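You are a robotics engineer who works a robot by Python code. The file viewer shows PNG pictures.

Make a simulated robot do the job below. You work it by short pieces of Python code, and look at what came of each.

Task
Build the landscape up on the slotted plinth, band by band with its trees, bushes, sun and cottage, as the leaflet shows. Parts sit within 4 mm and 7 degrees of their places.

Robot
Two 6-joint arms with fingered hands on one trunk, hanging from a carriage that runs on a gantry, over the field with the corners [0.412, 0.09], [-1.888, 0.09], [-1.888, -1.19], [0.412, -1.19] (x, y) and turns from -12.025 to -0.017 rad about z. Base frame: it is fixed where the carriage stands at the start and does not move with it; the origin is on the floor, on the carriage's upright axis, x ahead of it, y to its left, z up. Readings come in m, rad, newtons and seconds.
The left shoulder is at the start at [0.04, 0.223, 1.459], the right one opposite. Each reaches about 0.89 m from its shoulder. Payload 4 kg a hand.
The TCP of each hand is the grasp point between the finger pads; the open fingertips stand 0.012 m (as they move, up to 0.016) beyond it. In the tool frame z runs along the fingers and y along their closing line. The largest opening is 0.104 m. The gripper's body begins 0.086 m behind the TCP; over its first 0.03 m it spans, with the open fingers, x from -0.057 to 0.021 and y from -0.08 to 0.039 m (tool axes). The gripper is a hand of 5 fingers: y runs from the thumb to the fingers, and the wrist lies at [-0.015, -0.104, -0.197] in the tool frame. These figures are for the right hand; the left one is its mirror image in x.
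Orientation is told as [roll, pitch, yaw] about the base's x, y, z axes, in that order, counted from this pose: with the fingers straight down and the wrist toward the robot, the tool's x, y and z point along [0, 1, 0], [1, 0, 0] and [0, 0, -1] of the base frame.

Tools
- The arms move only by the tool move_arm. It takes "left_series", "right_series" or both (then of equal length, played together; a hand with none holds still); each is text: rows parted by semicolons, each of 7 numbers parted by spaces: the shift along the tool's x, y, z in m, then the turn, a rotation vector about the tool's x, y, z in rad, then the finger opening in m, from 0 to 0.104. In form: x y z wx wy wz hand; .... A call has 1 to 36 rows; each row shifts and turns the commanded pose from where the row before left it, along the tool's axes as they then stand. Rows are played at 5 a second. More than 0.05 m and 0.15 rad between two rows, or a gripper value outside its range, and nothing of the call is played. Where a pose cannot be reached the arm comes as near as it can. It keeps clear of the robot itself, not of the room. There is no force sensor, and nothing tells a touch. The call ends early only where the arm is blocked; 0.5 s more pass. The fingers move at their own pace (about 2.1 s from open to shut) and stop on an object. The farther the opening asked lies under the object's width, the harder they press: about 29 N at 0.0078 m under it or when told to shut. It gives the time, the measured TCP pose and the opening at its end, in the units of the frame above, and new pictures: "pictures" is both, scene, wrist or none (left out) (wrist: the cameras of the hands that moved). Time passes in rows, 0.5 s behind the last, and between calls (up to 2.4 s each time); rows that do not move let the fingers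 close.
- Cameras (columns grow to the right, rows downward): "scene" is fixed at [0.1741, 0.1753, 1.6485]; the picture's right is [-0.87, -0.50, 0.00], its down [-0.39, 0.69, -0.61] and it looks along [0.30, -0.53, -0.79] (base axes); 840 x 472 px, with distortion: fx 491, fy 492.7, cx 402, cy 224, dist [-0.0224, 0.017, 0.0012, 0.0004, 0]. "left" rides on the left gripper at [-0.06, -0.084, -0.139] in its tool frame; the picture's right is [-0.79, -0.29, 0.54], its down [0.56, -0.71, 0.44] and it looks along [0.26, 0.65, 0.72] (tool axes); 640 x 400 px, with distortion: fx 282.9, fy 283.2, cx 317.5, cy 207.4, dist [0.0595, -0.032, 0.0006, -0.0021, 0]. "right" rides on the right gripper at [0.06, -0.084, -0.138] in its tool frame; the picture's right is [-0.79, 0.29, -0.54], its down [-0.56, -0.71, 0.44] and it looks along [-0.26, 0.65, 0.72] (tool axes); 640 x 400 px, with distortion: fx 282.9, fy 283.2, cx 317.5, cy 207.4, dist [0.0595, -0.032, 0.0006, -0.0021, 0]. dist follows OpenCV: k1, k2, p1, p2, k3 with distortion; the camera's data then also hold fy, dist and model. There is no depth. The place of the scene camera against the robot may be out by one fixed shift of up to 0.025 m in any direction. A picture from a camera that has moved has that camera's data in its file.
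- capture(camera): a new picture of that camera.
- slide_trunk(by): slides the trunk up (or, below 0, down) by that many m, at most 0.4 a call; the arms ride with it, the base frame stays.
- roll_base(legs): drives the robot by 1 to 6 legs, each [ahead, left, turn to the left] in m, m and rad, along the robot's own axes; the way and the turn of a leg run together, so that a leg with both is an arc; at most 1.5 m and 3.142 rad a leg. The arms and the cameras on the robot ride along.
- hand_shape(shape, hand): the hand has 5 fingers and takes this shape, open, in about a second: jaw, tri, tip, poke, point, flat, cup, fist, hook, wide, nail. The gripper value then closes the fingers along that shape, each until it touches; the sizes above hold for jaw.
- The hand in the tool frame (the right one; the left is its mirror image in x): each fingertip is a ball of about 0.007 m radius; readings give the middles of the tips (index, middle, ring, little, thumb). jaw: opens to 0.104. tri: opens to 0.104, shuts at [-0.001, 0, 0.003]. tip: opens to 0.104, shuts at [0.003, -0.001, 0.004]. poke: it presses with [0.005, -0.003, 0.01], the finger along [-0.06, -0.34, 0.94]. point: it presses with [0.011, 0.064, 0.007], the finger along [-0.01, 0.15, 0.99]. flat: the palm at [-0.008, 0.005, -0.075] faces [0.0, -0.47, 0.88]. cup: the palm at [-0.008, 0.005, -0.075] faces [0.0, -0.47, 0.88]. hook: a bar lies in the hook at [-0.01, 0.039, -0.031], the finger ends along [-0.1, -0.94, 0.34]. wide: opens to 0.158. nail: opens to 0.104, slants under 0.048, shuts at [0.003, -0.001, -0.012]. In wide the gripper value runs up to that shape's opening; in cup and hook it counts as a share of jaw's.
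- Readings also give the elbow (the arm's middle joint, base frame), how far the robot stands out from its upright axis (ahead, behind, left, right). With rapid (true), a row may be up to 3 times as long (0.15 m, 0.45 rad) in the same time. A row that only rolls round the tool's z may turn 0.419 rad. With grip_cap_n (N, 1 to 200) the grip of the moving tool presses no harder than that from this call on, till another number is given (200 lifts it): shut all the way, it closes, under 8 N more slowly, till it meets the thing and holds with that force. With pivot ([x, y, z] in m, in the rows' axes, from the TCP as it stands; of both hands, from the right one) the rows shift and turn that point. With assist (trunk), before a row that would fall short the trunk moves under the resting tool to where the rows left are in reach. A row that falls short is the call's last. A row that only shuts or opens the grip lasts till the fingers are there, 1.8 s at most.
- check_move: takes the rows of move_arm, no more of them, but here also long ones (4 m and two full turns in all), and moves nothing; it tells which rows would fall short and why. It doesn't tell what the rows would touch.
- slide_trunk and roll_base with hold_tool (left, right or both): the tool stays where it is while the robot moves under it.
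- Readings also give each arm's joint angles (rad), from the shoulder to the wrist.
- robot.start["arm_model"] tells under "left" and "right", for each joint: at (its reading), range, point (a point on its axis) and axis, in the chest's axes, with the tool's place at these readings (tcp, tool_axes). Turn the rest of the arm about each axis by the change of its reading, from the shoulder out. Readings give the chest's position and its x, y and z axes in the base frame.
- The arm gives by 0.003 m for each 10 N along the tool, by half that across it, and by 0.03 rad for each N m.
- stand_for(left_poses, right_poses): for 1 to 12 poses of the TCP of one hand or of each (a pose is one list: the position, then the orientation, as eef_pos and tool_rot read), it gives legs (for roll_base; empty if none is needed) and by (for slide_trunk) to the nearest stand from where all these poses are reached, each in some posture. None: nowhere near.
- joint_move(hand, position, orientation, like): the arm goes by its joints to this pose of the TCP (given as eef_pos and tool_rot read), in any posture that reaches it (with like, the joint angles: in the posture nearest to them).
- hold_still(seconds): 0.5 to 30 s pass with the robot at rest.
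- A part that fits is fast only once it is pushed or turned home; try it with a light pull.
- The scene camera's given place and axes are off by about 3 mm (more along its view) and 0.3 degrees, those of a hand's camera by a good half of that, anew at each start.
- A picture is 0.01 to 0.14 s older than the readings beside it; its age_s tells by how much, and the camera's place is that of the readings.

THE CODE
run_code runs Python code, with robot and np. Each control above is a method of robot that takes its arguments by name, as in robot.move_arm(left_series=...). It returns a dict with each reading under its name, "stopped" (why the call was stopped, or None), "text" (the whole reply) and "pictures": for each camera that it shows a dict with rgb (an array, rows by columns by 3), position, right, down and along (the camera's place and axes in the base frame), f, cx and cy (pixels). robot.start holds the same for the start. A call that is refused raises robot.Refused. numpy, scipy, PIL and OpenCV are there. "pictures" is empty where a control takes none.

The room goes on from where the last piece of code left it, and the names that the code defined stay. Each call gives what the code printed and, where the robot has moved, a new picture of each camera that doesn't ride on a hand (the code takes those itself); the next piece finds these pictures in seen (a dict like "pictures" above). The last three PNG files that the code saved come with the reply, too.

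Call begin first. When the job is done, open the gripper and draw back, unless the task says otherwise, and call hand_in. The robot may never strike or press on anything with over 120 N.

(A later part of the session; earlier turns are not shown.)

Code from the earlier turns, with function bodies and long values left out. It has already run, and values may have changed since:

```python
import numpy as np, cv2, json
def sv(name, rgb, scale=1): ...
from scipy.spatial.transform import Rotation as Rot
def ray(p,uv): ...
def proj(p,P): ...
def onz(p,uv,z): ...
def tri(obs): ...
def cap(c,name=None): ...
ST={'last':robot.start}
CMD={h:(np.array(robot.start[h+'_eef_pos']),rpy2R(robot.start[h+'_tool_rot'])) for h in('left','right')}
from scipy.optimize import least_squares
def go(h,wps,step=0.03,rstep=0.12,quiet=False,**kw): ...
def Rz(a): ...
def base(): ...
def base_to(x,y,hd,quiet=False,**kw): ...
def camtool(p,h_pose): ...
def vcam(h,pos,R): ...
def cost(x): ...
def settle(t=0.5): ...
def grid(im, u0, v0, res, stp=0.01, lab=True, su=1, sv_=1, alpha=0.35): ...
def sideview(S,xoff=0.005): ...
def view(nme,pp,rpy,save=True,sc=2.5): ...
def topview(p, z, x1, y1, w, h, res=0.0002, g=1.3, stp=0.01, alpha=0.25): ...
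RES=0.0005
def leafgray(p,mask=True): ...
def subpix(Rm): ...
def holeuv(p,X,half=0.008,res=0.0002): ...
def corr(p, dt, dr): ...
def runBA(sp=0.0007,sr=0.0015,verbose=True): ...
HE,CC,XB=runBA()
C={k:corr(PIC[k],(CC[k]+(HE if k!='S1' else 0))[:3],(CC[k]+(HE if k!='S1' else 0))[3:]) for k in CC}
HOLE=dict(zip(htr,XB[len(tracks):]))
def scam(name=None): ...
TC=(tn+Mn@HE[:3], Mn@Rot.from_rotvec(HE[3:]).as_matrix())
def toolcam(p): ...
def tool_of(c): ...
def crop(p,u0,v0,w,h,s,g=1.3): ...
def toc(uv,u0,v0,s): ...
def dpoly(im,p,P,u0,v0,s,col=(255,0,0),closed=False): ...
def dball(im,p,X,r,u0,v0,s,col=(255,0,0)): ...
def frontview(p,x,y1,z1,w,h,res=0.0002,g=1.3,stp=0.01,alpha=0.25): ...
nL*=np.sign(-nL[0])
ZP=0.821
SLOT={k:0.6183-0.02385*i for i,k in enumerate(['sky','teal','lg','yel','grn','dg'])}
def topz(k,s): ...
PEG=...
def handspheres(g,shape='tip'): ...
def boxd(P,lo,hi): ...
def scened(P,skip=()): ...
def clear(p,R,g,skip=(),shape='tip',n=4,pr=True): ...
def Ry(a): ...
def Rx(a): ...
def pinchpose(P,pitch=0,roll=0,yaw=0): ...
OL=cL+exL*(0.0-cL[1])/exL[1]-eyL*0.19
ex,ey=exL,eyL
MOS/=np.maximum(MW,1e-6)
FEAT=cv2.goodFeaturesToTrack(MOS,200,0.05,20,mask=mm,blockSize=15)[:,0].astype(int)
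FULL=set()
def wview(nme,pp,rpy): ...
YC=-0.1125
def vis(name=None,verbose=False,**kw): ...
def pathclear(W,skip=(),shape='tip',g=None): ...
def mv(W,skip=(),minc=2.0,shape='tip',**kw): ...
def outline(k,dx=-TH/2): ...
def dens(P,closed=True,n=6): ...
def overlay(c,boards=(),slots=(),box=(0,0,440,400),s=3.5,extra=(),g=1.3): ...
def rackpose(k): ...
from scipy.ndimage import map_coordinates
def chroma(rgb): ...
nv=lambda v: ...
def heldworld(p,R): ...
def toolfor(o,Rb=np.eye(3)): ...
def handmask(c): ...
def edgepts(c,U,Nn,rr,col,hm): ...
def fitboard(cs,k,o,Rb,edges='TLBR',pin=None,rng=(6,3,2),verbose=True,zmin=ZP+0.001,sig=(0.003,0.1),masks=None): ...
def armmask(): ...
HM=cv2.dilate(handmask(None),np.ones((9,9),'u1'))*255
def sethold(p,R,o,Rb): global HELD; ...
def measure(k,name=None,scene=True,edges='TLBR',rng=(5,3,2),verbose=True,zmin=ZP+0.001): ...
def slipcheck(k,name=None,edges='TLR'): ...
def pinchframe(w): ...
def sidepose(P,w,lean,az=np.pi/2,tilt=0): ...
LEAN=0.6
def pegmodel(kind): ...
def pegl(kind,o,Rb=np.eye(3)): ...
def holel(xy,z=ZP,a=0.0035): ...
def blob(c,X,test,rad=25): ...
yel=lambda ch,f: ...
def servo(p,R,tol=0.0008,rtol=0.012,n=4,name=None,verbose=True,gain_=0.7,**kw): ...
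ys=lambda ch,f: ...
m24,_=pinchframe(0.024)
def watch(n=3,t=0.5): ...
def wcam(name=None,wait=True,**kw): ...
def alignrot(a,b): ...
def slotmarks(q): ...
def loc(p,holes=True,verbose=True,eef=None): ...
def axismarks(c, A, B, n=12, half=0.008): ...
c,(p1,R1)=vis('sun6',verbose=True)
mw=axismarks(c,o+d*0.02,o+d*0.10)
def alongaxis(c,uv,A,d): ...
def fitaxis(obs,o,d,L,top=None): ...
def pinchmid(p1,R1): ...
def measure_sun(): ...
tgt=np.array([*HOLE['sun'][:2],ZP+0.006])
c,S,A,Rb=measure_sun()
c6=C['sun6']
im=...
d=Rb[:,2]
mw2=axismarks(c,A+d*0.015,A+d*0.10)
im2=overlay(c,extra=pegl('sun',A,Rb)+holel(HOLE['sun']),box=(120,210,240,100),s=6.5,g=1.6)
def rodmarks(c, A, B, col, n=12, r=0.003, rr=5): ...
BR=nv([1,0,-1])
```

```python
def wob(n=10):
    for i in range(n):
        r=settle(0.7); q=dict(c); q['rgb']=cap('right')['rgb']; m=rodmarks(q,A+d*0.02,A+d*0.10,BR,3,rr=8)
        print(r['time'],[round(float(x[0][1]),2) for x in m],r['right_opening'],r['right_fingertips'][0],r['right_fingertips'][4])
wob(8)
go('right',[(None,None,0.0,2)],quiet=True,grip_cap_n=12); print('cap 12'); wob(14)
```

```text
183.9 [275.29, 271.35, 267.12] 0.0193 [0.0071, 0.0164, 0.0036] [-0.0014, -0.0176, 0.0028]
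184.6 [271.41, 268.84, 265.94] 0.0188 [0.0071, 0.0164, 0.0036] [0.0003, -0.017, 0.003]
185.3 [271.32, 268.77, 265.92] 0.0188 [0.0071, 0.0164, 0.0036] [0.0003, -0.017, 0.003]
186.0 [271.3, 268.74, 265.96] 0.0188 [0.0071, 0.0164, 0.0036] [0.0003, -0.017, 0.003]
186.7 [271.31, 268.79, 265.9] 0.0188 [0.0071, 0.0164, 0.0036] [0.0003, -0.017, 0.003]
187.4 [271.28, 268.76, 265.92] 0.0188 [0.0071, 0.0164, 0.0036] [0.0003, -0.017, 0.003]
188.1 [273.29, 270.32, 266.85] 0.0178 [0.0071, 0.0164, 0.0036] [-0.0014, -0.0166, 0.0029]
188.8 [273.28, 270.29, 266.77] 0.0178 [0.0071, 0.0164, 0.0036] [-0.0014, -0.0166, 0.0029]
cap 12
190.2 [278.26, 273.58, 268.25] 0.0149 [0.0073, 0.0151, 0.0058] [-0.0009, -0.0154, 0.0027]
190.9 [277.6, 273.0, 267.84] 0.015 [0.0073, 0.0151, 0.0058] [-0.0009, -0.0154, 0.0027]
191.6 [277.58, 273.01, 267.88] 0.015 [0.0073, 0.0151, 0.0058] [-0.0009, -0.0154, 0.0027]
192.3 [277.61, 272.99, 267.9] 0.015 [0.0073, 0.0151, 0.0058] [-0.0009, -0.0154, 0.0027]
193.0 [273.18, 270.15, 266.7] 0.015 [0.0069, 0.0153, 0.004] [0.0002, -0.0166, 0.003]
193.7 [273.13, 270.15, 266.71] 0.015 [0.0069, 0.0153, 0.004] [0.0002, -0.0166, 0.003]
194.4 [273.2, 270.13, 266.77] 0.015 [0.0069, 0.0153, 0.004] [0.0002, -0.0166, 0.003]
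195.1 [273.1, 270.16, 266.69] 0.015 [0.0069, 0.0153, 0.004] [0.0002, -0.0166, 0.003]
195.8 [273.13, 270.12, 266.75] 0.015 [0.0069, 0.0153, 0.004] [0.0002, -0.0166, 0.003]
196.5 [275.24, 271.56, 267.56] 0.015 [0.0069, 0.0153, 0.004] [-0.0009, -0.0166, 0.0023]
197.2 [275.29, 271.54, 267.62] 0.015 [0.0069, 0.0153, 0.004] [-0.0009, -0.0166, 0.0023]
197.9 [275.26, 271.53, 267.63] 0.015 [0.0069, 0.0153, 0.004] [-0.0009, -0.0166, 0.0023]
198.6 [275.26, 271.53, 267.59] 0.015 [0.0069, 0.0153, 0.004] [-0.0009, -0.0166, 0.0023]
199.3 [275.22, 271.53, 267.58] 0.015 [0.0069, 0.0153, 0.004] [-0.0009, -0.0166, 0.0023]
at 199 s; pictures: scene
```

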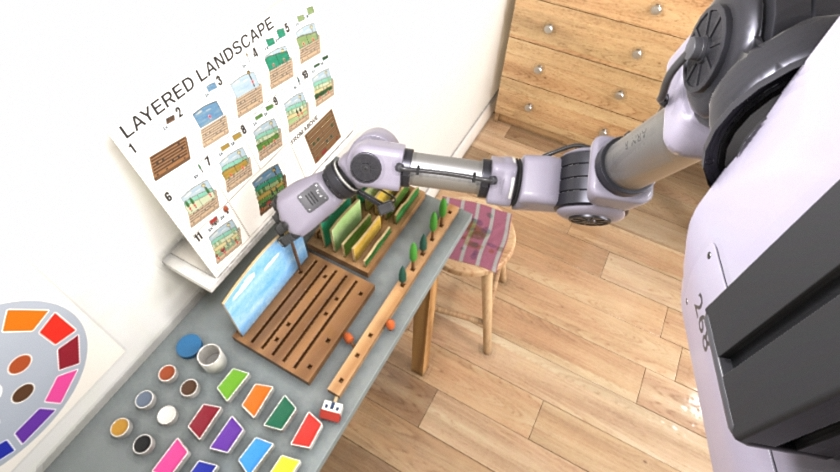

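```python
c,(p1,R1)=vis(verbose=True)
ex_=sum([holel(H) for H in HOLE.values()],[])
for k,H in HOLE.items():
    uv=holeuv(c,H); print(k,proj(c,H)[0].round(1),None if uv is None else (onz(c,uv,H[2])-H)*1000)
sv('o.png',overlay(c,slots=list(SLOT.values()),extra=ex_,box=(0,0,400,400),s=3.8,g=1.4))
```

```text
loc: leaf 0 holes ['t1'] slots 71 corr [ 0.6 -1.   0.4  1.1  1.   0.6] rms 0.34 0.15
sun [139.8 277.8] None
t1 [170.3 113.8] [ 0.0615 -0.5686  0.    ]
t2 [153.2 138. ] [ 0.1672 -0.7056  0.    ]
t3 [ 59.5 269.3] [-0.0274 -0.619   0.    ]
d1 [ 51.1 131.7] [ 0.1694 -0.627   0.    ]
d2 [  6.3 175.7] None
b1 [93.5  7.6] None
cot [40.6 43. ] [ 0.1275 -0.4615  0.    ]
b2 [-117.5  178.7] None
at 200 s; pictures: scene, o.png
```

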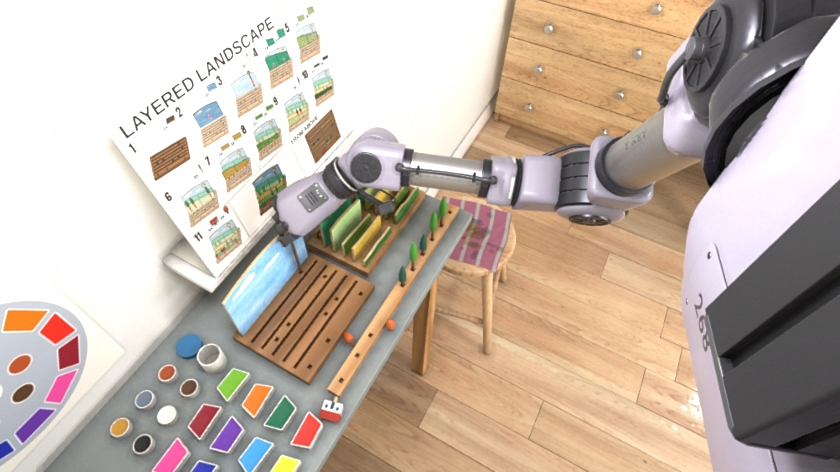

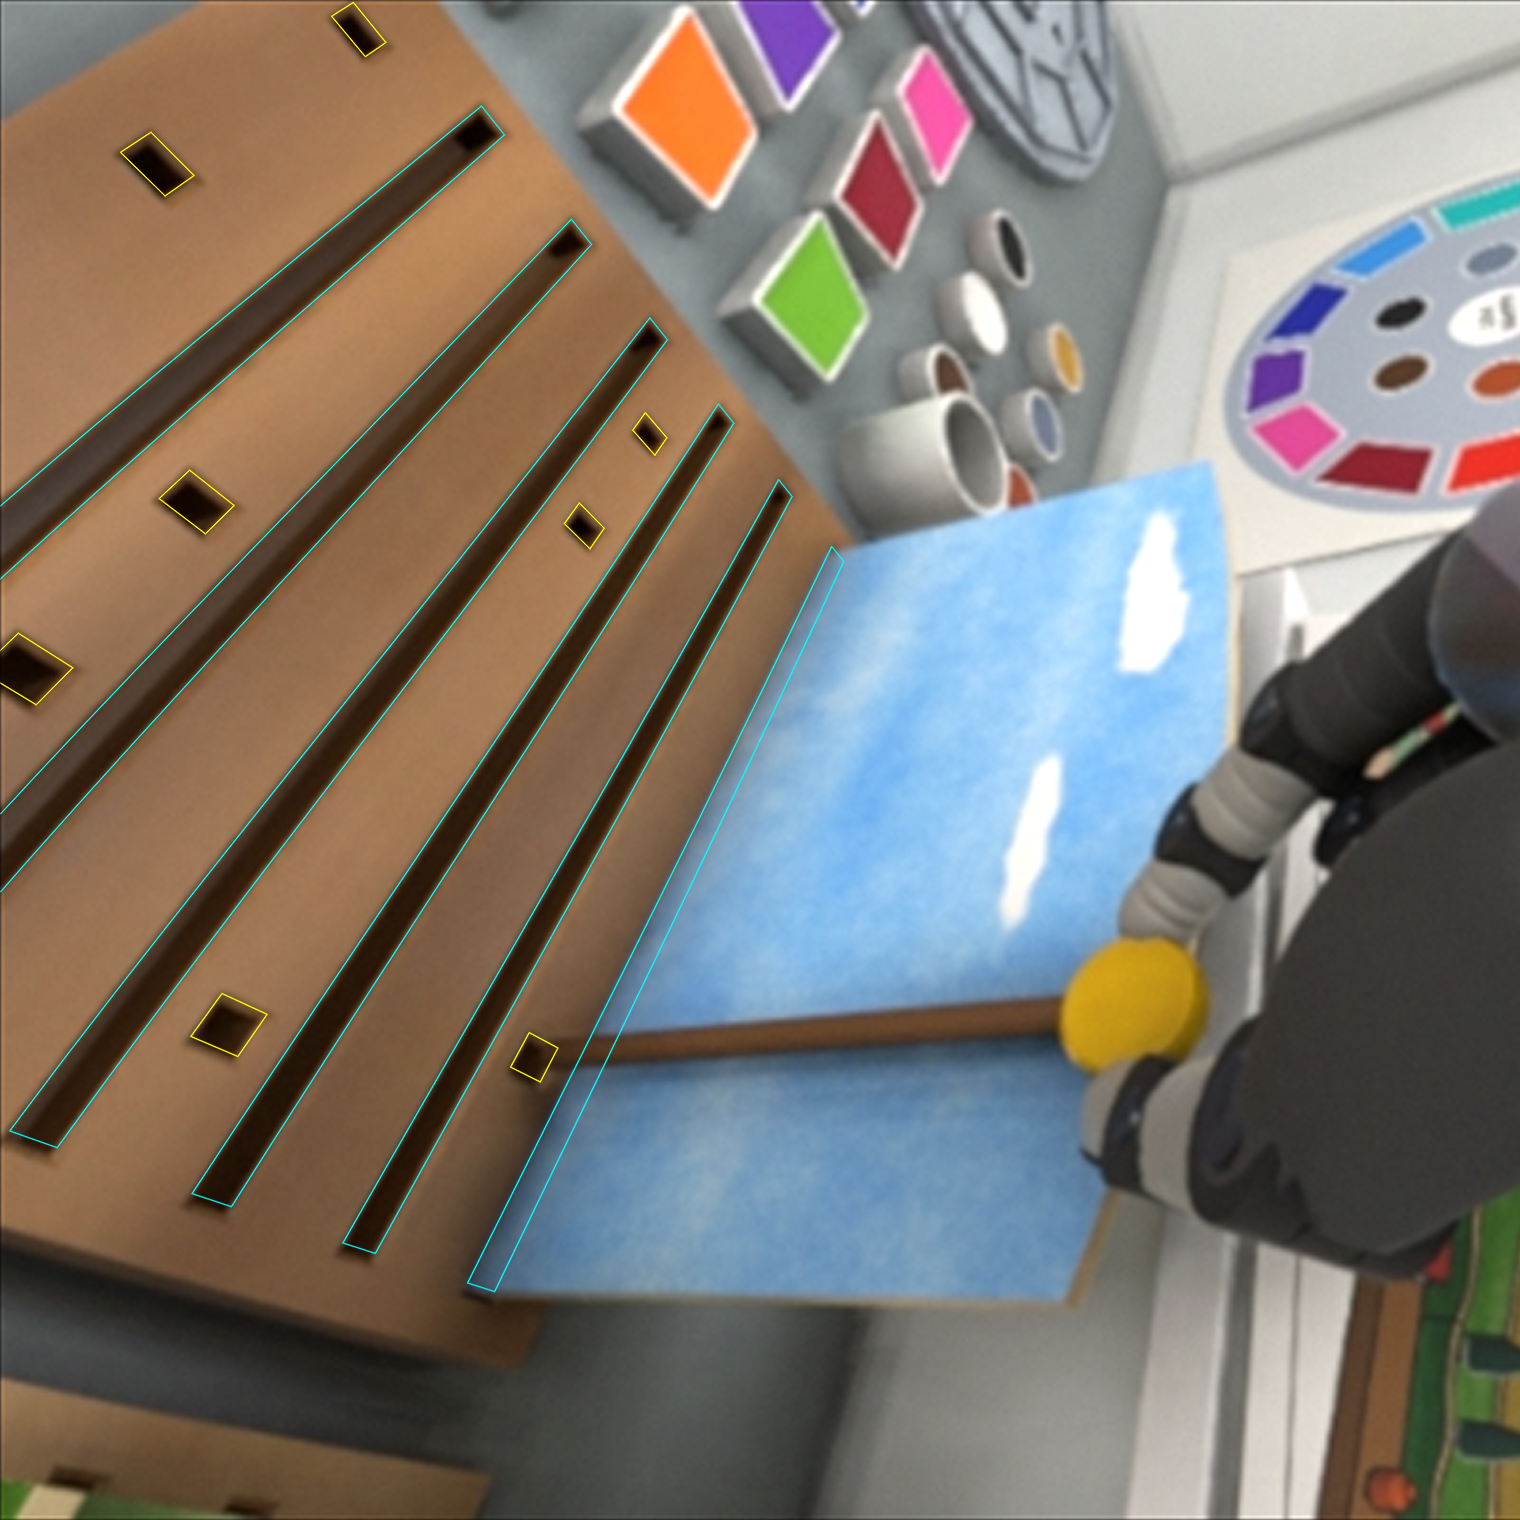

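```python
import inspect
def loc(p,holes=True,verbose=True,eef=None):
    q=corr(p,HE[:3],HE[3:]); sp,sr=0.0009,0.0016
    if eef is not None:
        pt,Rt=tool_of(q); pe,Re=eef
        if np.linalg.norm(pt-pe)<0.005:
            Rm=Rot.from_rotvec(0.3*Rot.from_matrix(Re@Rt.T).as_rotvec()).as_matrix()@Rt; pm=pt+0.4*(pe-pt)
            q['position']=pm+Rm@TC[0]; q['right'],q['down'],q['along']=(Rm@TC[1]).T
    g,m=leafgray(q); X=[];U=[]
    for i,j in FEAT:
        if not m[j,i]: continue
        Xf=OL+ex*i*RES+ey*j*RES; d=Xf-q['position']
        if np.linalg.norm(d)>0.42 or abs(d@nL)/np.linalg.norm(d)<0.35: continue
        s=subpix(cv2.matchTemplate(g[j-28:j+29,i-28:i+29],MOS[j-18:j+19,i-18:i+19],cv2.TM_CCOEFF_NORMED))
        if s and s[2]>0.9: X.append(Xf); U.append(proj(q,OL+ex*(i+s[0]-10)*RES+ey*(j+s[1]-10)*RES)[0])
    if len(X)<5: X=[];U=[]
    nl=len(X); hs=[]
    for k,H in HOLE.items():
        d=q['position']-H
        if k in FULL or np.linalg.norm(d)>0.36 or d[2]/np.linalg.norm(d)<0.55: continue
        u0=proj(q,H)[0]
        if not(8<u0[0]<632 and 8<u0[1]<392) or HM[int(u0[1]),int(u0[0])]: continue
        uv=holeuv(q,H)
        if uv is not None and np.linalg.norm(onz(q,uv,H[2])-H)<0.0035: X.append(H);U.append(uv); hs.append(k)
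    Xs,Us,Ns=slotmarks(q)
    if not X and not len(Xs):
        if verbose: print('loc: no marks')
        return q
    X=np.array(X);U=np.array(U)
    def e_(x):
        o=corr(q,x[:3],x[3:]); return ((proj(o,X)-U).ravel() if len(X) else np.zeros(0)),(((proj(o,Xs)-Us)*Ns).sum(1) if len(Xs) else np.zeros(0))
    x=np.zeros(6)
    for c2 in (25.,2.25):
        def g_(x):
            a_,b_=e_(x); r=np.r_[a_/0.25,b_/0.5]; return np.r_[np.sign(r)*np.sqrt(c2*np.log1p(r**2/c2)),x[:3]/sp,x[3:]/sr]
        x=least_squares(g_,x,x_scale=1e-3).x
    a_,b_=e_(x)
    if verbose: print('loc: leaf',nl,'holes',hs,'slots',len(Xs),'corr',np.round(x*1000,1),'rms',np.sqrt((a_**2).mean()).round(2) if len(a_) else None,np.sqrt((b_**2).mean()).round(2) if len(b_) else None)
    return corr(q,x[:3],x[3:])
def waitstep(tmax=5.0):
    t0=ST['last']['right_fingertips']
    for i in range(int(tmax/0.5)):
        r=settle(0.5)
        if r['right_fingertips'][4]!=t0[4] or r['right_fingertips'][0]!=t0[0]: return i
    return -1
def measure_sun(wait=False):
    c,(p1,R1)=vis(verbose=True,wait=wait); S=scam(); o,Rb=heldworld(p1,R1); d=Rb[:,2]
    mw=rodmarks(c,o+d*0.018,o+d*0.10,BR,12,rr=8); ms=axismarks(S,o+d*0.02,o+d*0.085)
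    A,d1=fitaxis([(c,[m[0] for m in mw if 0.004<m[1]<0.007]),(S,[m[0] for m in ms if 0.005<m[1]<0.0075])],o,d,0.122,p1+R1@m24)
    Rb=alignrot(d,d1)@Rb; sethold(p1,R1,A,Rb); CMD['right']=(p1,R1); print('  t',ST['last']['time'],'tip',A,'axis',d1); return c,S,A,Rb
FULL.add('sun'); tgt=np.array([*HOLE['sun'][:2],ZP+0.004]); ok=False
for att in range(4):
    print('step after',waitstep()); c,S,A,Rb=measure_sun(); t0=ST['last']['right_fingertips']
    if np.linalg.norm((A-tgt)[:2])>0.0008:
        go('right',[(CMD['right'][0]+tgt-A,None,None,1)],quiet=True); c,S,A,Rb=measure_sun()
    if np.linalg.norm((A-tgt)[:2])<0.001: ok=True;break
im0=overlay(c,extra=pegl('sun',A,Rb)+holel(HOLE['sun']),box=(120,225,240,80),s=6.5,g=1.6)
if ok:
    go('right',[(CMD['right'][0]+tgt-A+[0,0,-0.009],None,None,2)],quiet=True)
    c,(p1,R1)=vis(verbose=True); print('lag',(p1-CMD['right'][0])*1000); A,Rb=heldworld(p1,R1); print(A)
sv('o.png',np.vstack([im0,overlay(c,extra=pegl('sun',A,Rb)+holel(HOLE['sun']),box=(120,225,240,80),s=6.5,g=1.6)]))
```

```text
step after -1
loc: leaf 0 holes ['t1', 't2', 't3', 'd1', 'cot'] slots 71 corr [ 0.7 -1.6  0.7  1.1  1.   0.1] rms 0.14 0.15
  axis shift [-1.1 -1.5 -0.2 -0.1] n [12, 12] chi 0.14
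  t 204.9 tip [ 0.6051 -0.1742  0.8273] axis [0.0022 0.001  1.    ]
loc: leaf 0 holes ['t1', 't2', 't3', 'd1', 'cot'] slots 70 corr [ 1.3 -0.8  1.   0.3  1.5 -0.3] rms 0.15 0.16
  axis shift [-0.3 -0.5  0.   0.1] n [12, 12] chi 0.16
  t 205.7 tip [ 0.6068 -0.1751  0.8251] axis [0.0053 0.0054 1.    ]
loc: leaf 0 holes ['t3', 'd1', 'd2', 'cot'] slots 72 corr [ 1.8 -1.3  0.6  0.5  1.4  0.5] rms 0.24 0.13
lag [-0.2299  0.3193 -0.5572]
[ 0.6062 -0.1739  0.8154]
at 207 s; pictures: scene, o.png
```

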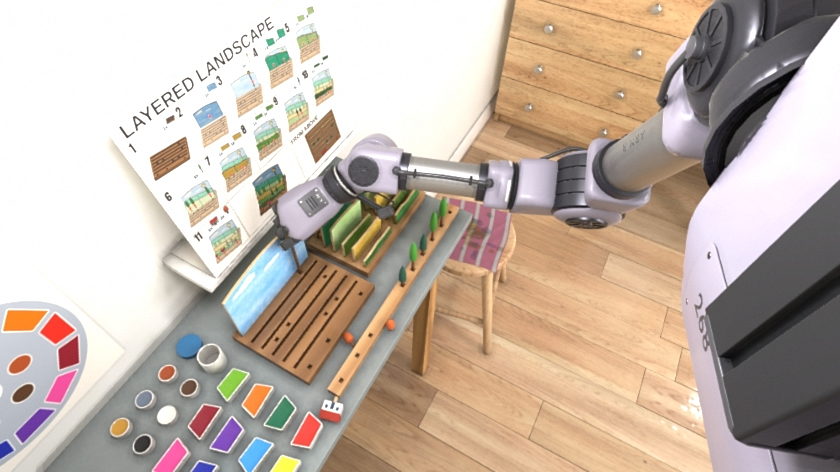

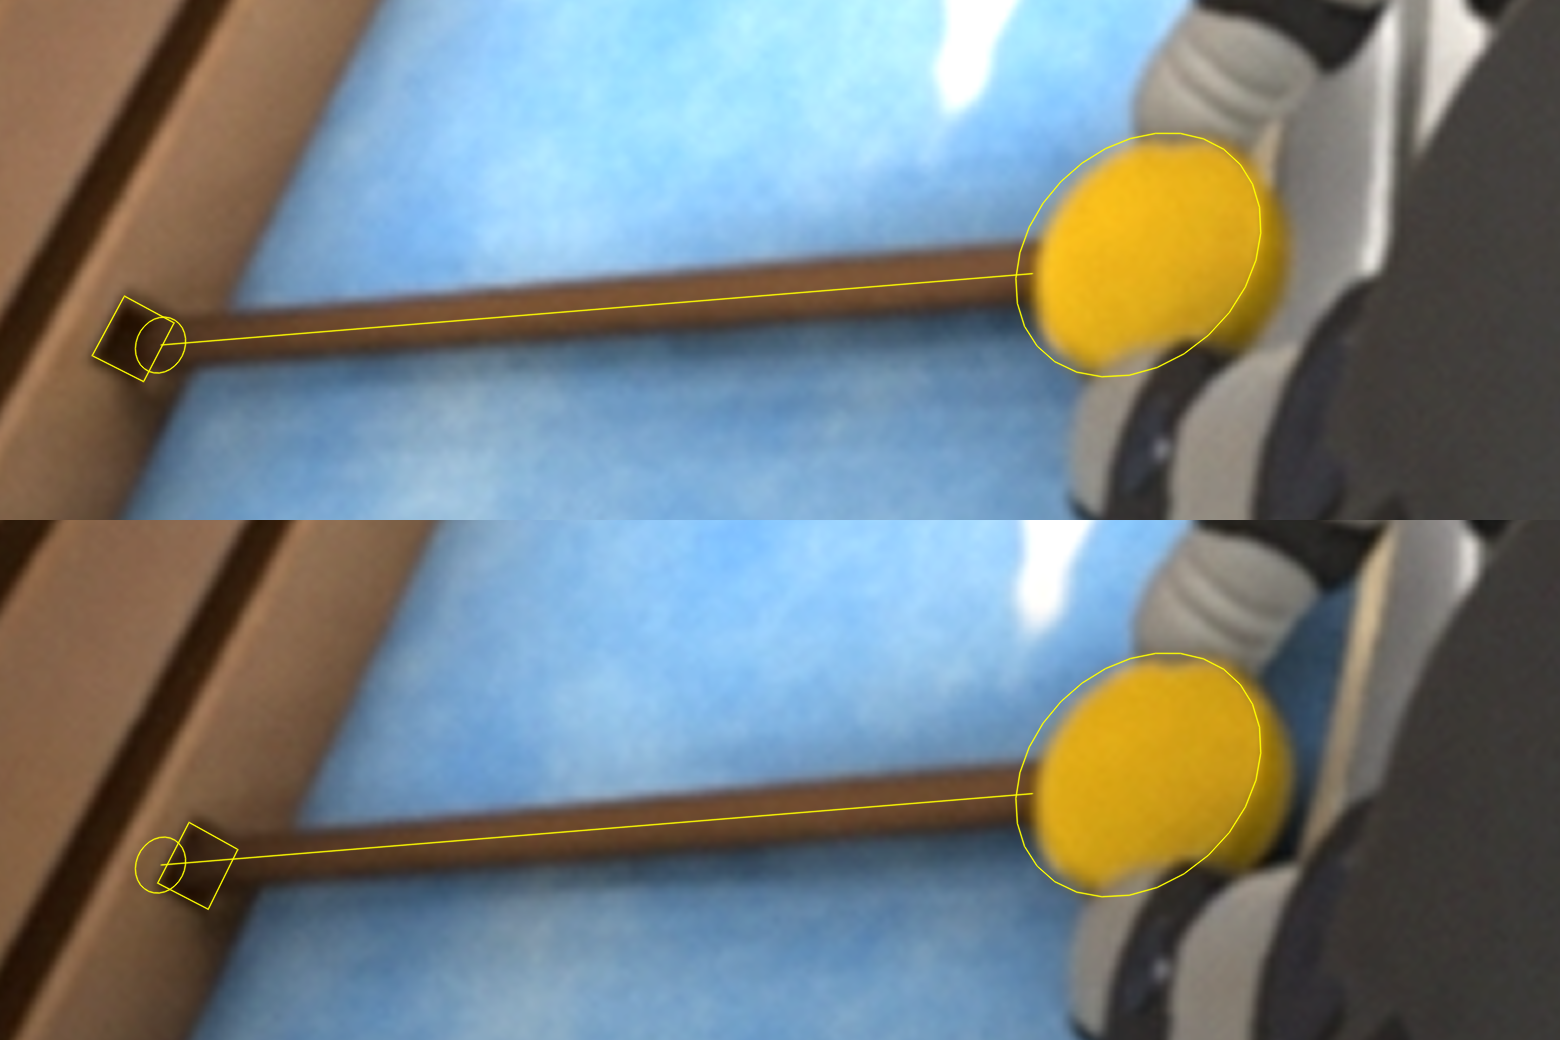

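```python
go('right',[(CMD['right'][0]+[-0.0005,0,-0.007],None,None,4)],quiet=True)
c,(p1,R1)=vis(verbose=True); print('lag',(p1-CMD['right'][0])*1000); A,Rb=heldworld(p1,R1); print(A)
go('right',[(None,None,0.032,6)],quiet=True)
PEG['sun']['pos']=HOLE['sun'][:2].copy()
p,R=CMD['right']; mv([(p+[-0.018,0,0.022],None,None,5),(p+[-0.05,0,0.06],None)],skip=['sun'],minc=0,step=0.015)
c=wcam('sun7'); S=scam()
mv([pinchpose([0.60,-0.2,1.02],0.0)+(0.013,)]); c2=wcam('sun8')
sv('o.png',np.hstack([overlay(c,extra=pegl('sun',np.array([*HOLE['sun'][:2],0.809])),box=(100,200,200,160),s=4.5),overlay(c2,extra=pegl('sun',np.array([*HOLE['sun'][:2],0.809])),box=(140,220,160,160),s=4.5)]))
sv('s.png',overlay(S,extra=pegl('sun',np.array([*HOLE['sun'][:2],0.809])),box=(260,200,70,90),s=11,g=1))
```

```text
loc: leaf 0 holes ['t1', 't2', 't3', 'd1', 'd2', 'cot'] slots 73 corr [ 1.3 -1.1  0.4  0.5  1.6  0.1] rms 0.18 0.17
lag [-0.2942  0.7504 -0.3603]
[ 0.6057 -0.1737  0.8086]
path clearance (3.5, 'sky', 'index0')
right t=213.9 pos [ 0.5561 -0.1748  0.9952] rpy [-0.618 -0.142  1.427] open 0.0314 err [-1.6 -2.  -1.8] [-0.003  0.001  0.001] stopped None
loc: leaf 0 holes ['t1', 't2', 't3', 'd1', 'd2', 'b1', 'cot'] slots 75 corr [ 1.  -0.5  1.8  0.4  1.7 -0.2] rms 0.12 0.14
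path clearance (30.4, 'leaflet', 'index1')
right t=218.1 pos [ 0.5974 -0.2045  1.024 ] rpy [ 0.016 -0.038 -0.468] open 0.0129 err [-1.  -2.   0.4] [-0.003  0.    -0.004] stopped None
loc: leaf 35 holes ['t2', 't3'] slots 27 corr [ 0.3  0.7 -0.3 -0.1  0.5  1.5] rms 0.13 0.18
at 219 s; pictures: scene, o.png, s.png
```

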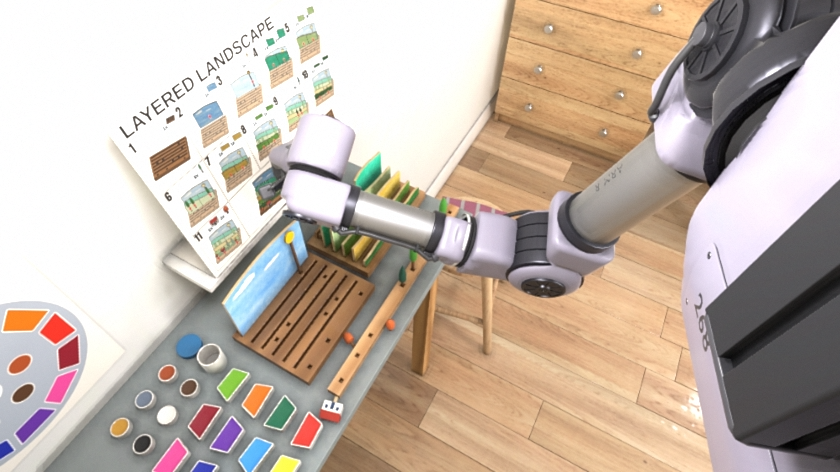

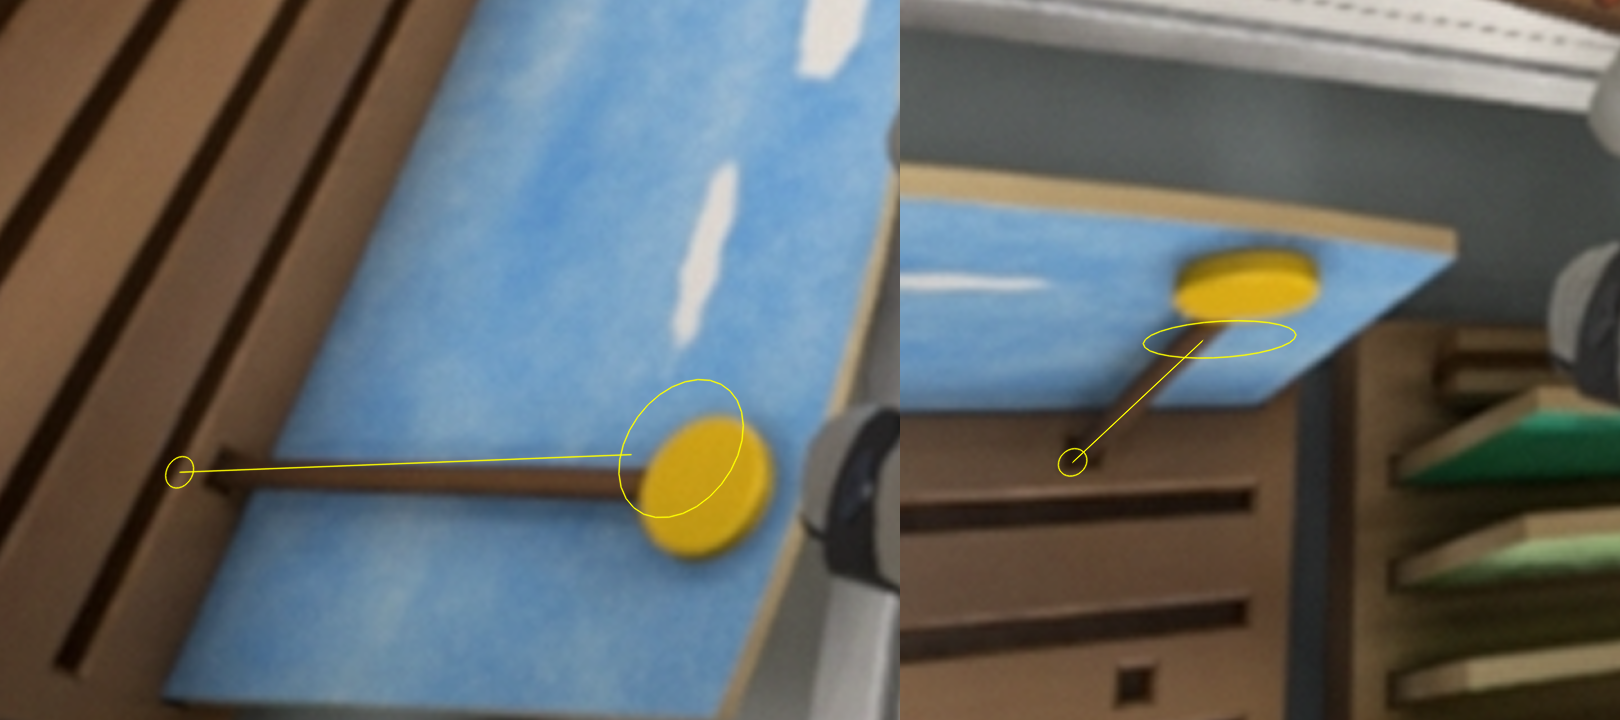

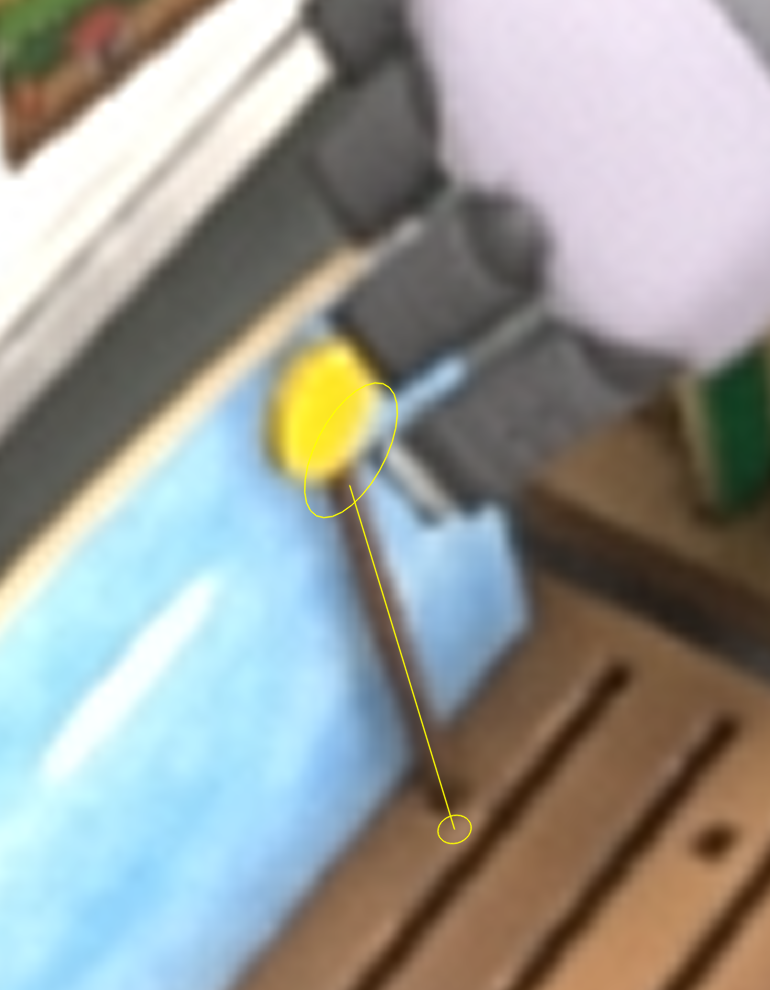

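```python
ys2=lambda ch,f:(ch[...,2]<0.27)&(ch[...,0]>0.36)&(ch[...,1]>0.34)&(f.sum(2)>300)
yw=lambda ch,f:(ch[...,2]<0.2)&(ch[...,0]>0.43)&(ch[...,1]>0.36)
S=scam(); X0=np.array([0.612,-0.179,0.93])
ob=[(C['sun7'],blob(C['sun7'],X0,yw)[0]),(C['sun8'],blob(C['sun8'],X0,yw)[0]),(S,blob(S,X0,ys2)[0])]; X,e=tri(ob); print(X,e)
def discfit(cs,X):
    # silhouette fit of a disc: centre, yaw, radius, half thickness
    pts=[]
    for c in cs:
        f=c['rgb'].astype('f4')+3; ch=f/f.sum(2,keepdims=True); sgn=cv2.resize(ch[...,0]+ch[...,1]-2*ch[...,2],None,fx=4,fy=4,interpolation=cv2.INTER_CUBIC)
        u=proj(c,X)[0]; m=(sgn>0.36).astype('u1'); m=cv2.morphologyEx(m,cv2.MORPH_OPEN,np.ones((9,9))); nl,lab=cv2.connectedComponents(m); m=(lab==lab[int(u[1]*4),int(u[0]*4)]).astype('u1')
        cn=max(cv2.findContours(m,cv2.RETR_EXTERNAL,cv2.CHAIN_APPROX_NONE)[0],key=len)[:,0]; pts.append((cn+0.5)/4-0.5)
    th=np.linspace(0,6.283,36,endpoint=False); Dn=np.c_[np.cos(th),np.sin(th)]; t=np.linspace(0,6.283,80)
    def f(x):
        Rb=Rz(x[3])@Ry(x[6]); P=np.vstack([np.c_[np.full(80,s*x[5]),x[4]*np.cos(t),x[4]*np.sin(t)] for s in(-1,1)])@Rb.T+x[:3]
        return np.concatenate([(proj(c,P)@Dn.T).max(0)-(q@Dn.T).max(0) for c,q in zip(cs,pts)]+[[(x[6]-(x[0]-0.6064)/0.115)/0.01]])
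    s=least_squares(f,np.r_[X,0,0.011,0.0025,0.03],loss='soft_l1',f_scale=0.3,x_scale=[1e-3]*3+[0.02,1e-3,1e-3,0.02]); print('disc',s.x[:3],'yaw deg',np.degrees(s.x[3]).round(1),'r,h',s.x[4:6],'rms',np.sqrt((s.fun**2).mean()).round(2)); return s.x
discfit([C['sun7'],C['sun8']],X)
sv('o.png',crop(C['sun5'],130,250,50,40,16,1.8))
```

```text
[ 0.6128 -0.178   0.9293] [array([-0.3, -0.6]), array([ 0.4, -0.3]), array([-0. , -0.1])]
disc [ 0.6122 -0.178   0.9297] yaw deg 4.0 r,h [0.0111 0.0026] rms 0.8
at 219 s; pictures: o.png
```

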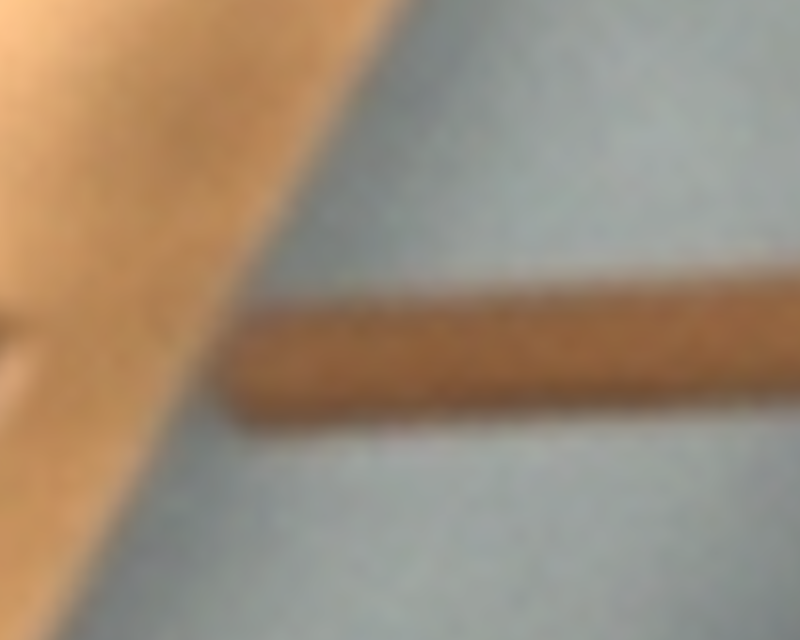

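```python
def pinchframe(w):
    sep=w+0.0115; dx=0.0068+0.05*max(w-0.005,0); n_=nv([dx,np.sqrt(sep**2-dx**2),0.0008]); m=np.array([0.0032,-0.0005,0.0033])
    z_=np.array([0,0,-1.]); z_=nv(z_-n_*(z_@n_)); return m,np.array([n_,np.cross(z_,n_),z_]).T
m24,_=pinchframe(0.022); az=np.radians(92)
G=np.array([0.6103,-0.178,0.9295])
mv([sidepose([0.56,-0.18,1.0],0.022,LEAN,az)+(0.031,),sidepose(G+[-0.02,0,0.022],0.022,LEAN,az)],skip=['sun'])
c=servo(*sidepose(G+[-0.012,0,0.012],0.022,LEAN,az),n=2)
c=servo(*sidepose(G+[-0.001,0,0],0.022,LEAN,az),n=2,tol=0.001); p1,R1=tool_of(c)
tips=p1+np.array(ST['last']['right_fingertips'])[[0,4]]@R1.T; print(tips)
im=overlay(c,extra=pegl('sun',X-[0,0,0.12]),box=(250,205,100,110),s=7); dball(im,c,p1+R1@m24,0.001,250,205,7)
for t in tips: dball(im,c,t,0.007,250,205,7)
sv('o.png',im)
```

```text
path clearance (18.2, 'sky', 'index0')
right t=222.6 pos [ 0.5917 -0.1801  0.9559] rpy [-0.585 -0.147  1.43 ] open 0.0297 err [ 0.6 -1.8 -0.1] [-0.002 -0.001  0.002] stopped None
 servo 0 err mm [-0.5  0.1  1. ] mrad [-0.9 -0.   0. ]
 servo 1 err mm [ 0.2 -0.7 -0.5] mrad [-0.8  0.6 -0.3]
 servo 0 err mm [ 0.2 -0.4  0.2] mrad [-0.9 -0.1 -0.4]
[[ 0.6103 -0.1554  0.9305]
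 [ 0.6088 -0.2009  0.9291]]
at 227 s; pictures: scene, o.png
```

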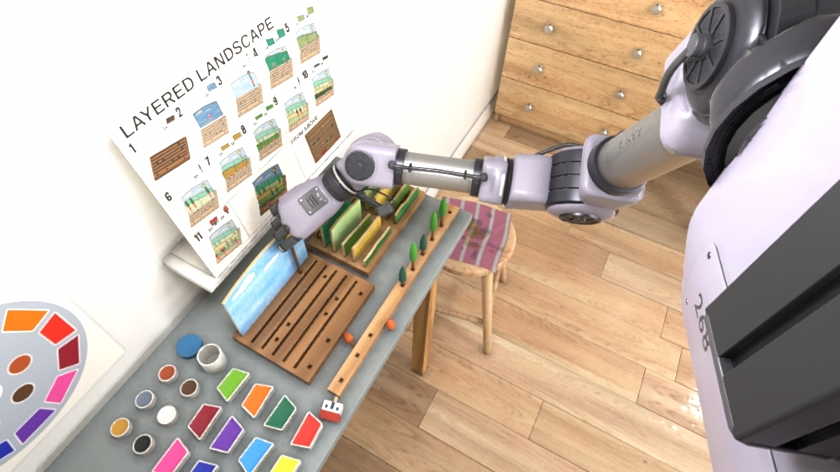

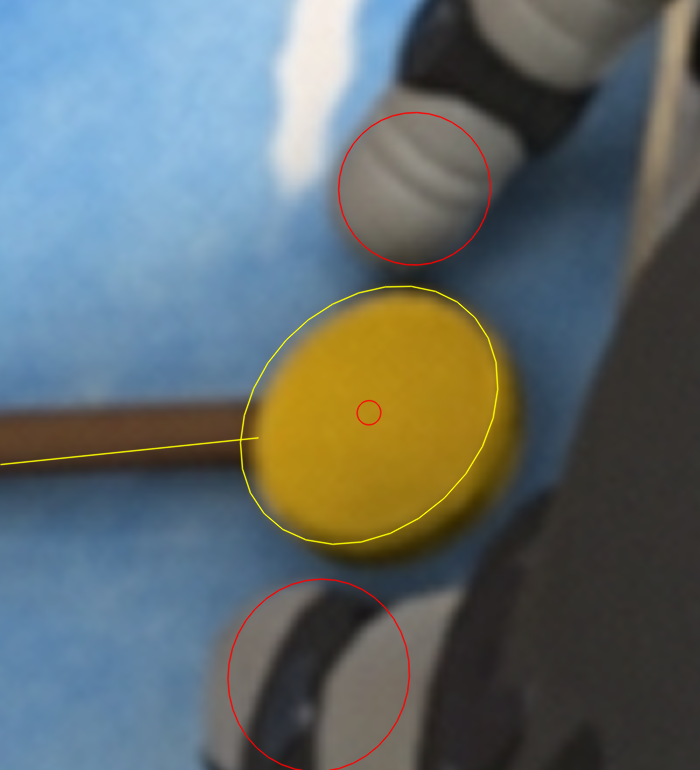

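```python
c=servo(*sidepose([0.6111,-0.178,0.9298],0.022,LEAN,az),n=2,tol=0.0007)
go('right',[(None,None,0.0,8)],grip_cap_n=4,quiet=True)
c,(p1,R1)=vis(); r=ST['last']; print(r['right_opening'],r['right_fingertips'][0],r['right_fingertips'][4]); im0=crop(c,120,215,240,100,6.5)
def stem_now(c,S,top):
    o=np.array([*HOLE['sun'][:2],0.815]); d=nv(top-o)
    mw=rodmarks(c,o+d*0.018,o+d*0.095,BR,12,rr=8); ms=axismarks(S,o+d*0.025,o+d*0.085)
    A,d1=fitaxis([(c,[m[0] for m in mw if 0.004<m[1]<0.007]),(S,[m[0] for m in ms if 0.005<m[1]<0.0075])],o,d,0.115); print('  foot',A,'disc',A+d1*0.115); return A,d1
A,d1=stem_now(c,scam(),pinchmid(p1,R1)); CMD['right']=(p1,R1)
if r['right_opening']>0.016:
    Q=Rz(np.radians(-3))@alignrot(d1,[0,0,1]); go('right',[(A+Q@(p1-A),Q@R1,None,4)],quiet=True)
    c,(p1,R1)=vis(); A,d1=stem_now(c,scam(),pinchmid(p1,R1)); r=ST['last']; print(r['right_opening'],r['right_fingertips'][0],r['right_fingertips'][4])
sv('o.png',np.vstack([im0,crop(c,120,215,240,100,6.5)]))
```

```text
servo 0 err mm [ 0.4  0.7 -0. ] mrad [-1.6  1.  -0.7]
 servo 1 err mm [-0.5  0.2 -0.1] mrad [-1.   0.4 -0.3]
0.0112 [0.0055, 0.0078, 0.0034] [0.0009, -0.0118, 0.002]
  axis shift [ 1.8  0.4  8.2 -2.4] n [12, 12] chi 0.11
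  foot [ 0.6083 -0.1739  0.815 ] disc [ 0.6177 -0.1823  0.9293]
at 233 s; pictures: scene, o.png
```

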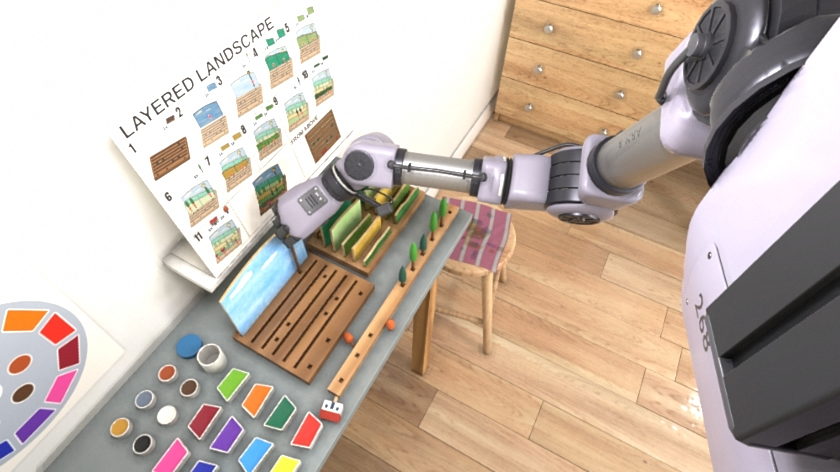

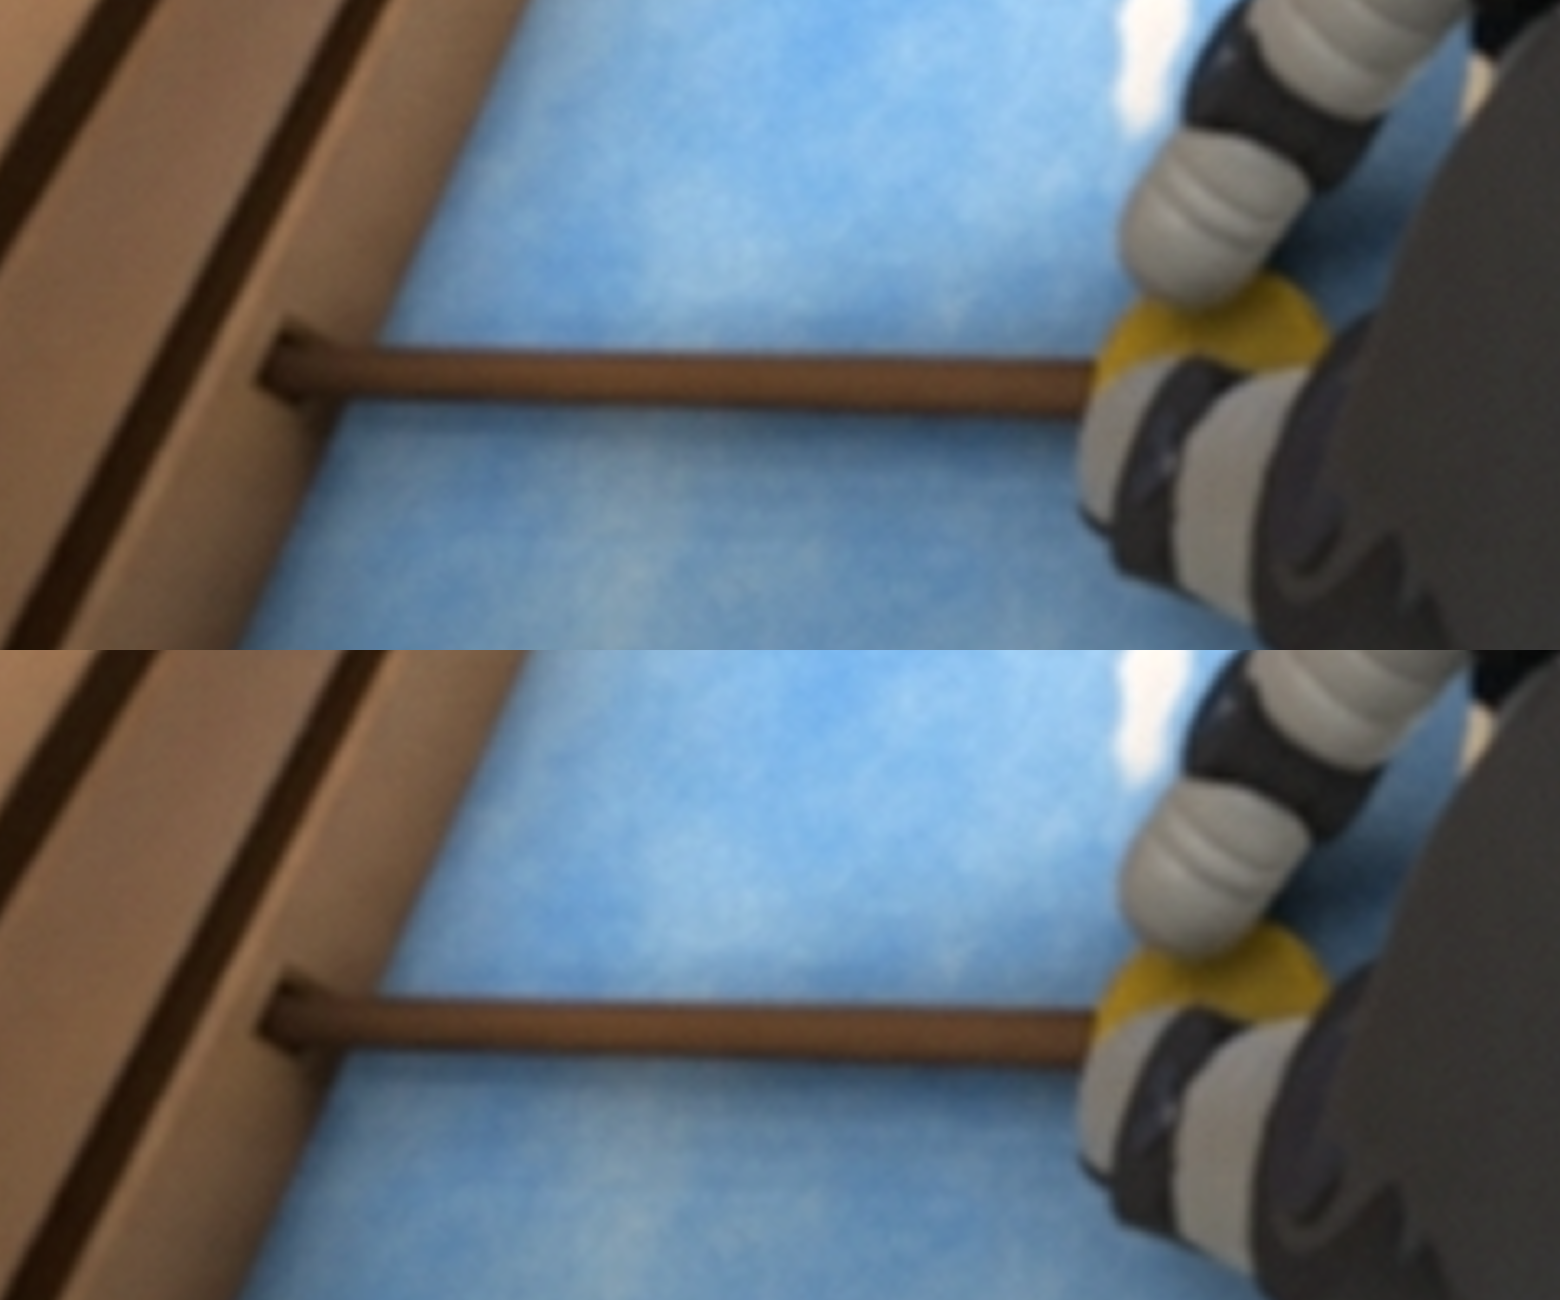

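```python
p,R=CMD['right']; go('right',[(p+[-0.012,0,0.002],None,None,4),(p+[-0.03,0,0.03],None,0.031,5)],quiet=True)
c=wcam('sun9'); S=scam()
mv([pinchpose([0.585,-0.2,1.0],-0.1)+(0.013,)]); c2=wcam('sun10'); S=scam()
ob=[(C['sun9'],blob(C['sun9'],X0,yw)[0]),(C['sun10'],blob(C['sun10'],X0,yw)[0]),(S,blob(S,X0,ys2)[0])]; X,e=tri(ob); print(X,e)
o,Rb=fitboard([c2,S],'sky',*rackpose('sky')[1:],edges='TLR',masks=armmask(),sig=(0.001,0.05),pin=np.array([SLOT['sky'],YC,0.815]),rng=(8,4,2)); print('sky top',o+Rb@[0,0,0.14])
sv('o.png',overlay(c2,[('sky',o,Rb)],slots=[SLOT['teal']],extra=pegl('sun',np.array([*HOLE['sun'][:2],0.809])),box=(20,200,320,160),s=5))
```

```text
loc: leaf 0 holes ['t1', 't2', 't3', 'd1', 'd2', 'b1', 'cot'] slots 78 corr [ 0.3 -1.4  1.2 -0.1  1.6  1.3] rms 0.15 0.15
path clearance (25.9, 'sun', 'index0')
right t=239.3 pos [ 0.5824 -0.2041  1.0033] rpy [ 0.065 -0.131 -0.468] open 0.0141 err [-0.6 -1.6 -0.2] [-0.001 -0.005 -0.   ] stopped None
loc: leaf 39 holes ['t3'] slots 24 corr [ 0.2  1.3 -0.7 -1.8 -0.2  0.7] rms 0.11 0.16
[ 0.6144 -0.1813  0.9274] [array([2.1, 2.3]), array([-1. ,  1.1]), array([0.1, 0.6])]
  fit sky {'T': (1, -0.45), 'L': (0, None), 'R': (22, 0.05)} out 0
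  fit sky {'T': (3, 0.24), 'L': (23, -0.04), 'R': (15, -0.14)} out 2
  bottom [ 0.618  -0.1124  0.7988] rpy deg [-0.6  2.1 -0.4] shift [ -0.1   0.2 -10.2]
sky top [ 0.6231 -0.111   0.9387]
at 240 s; pictures: scene, o.png
```

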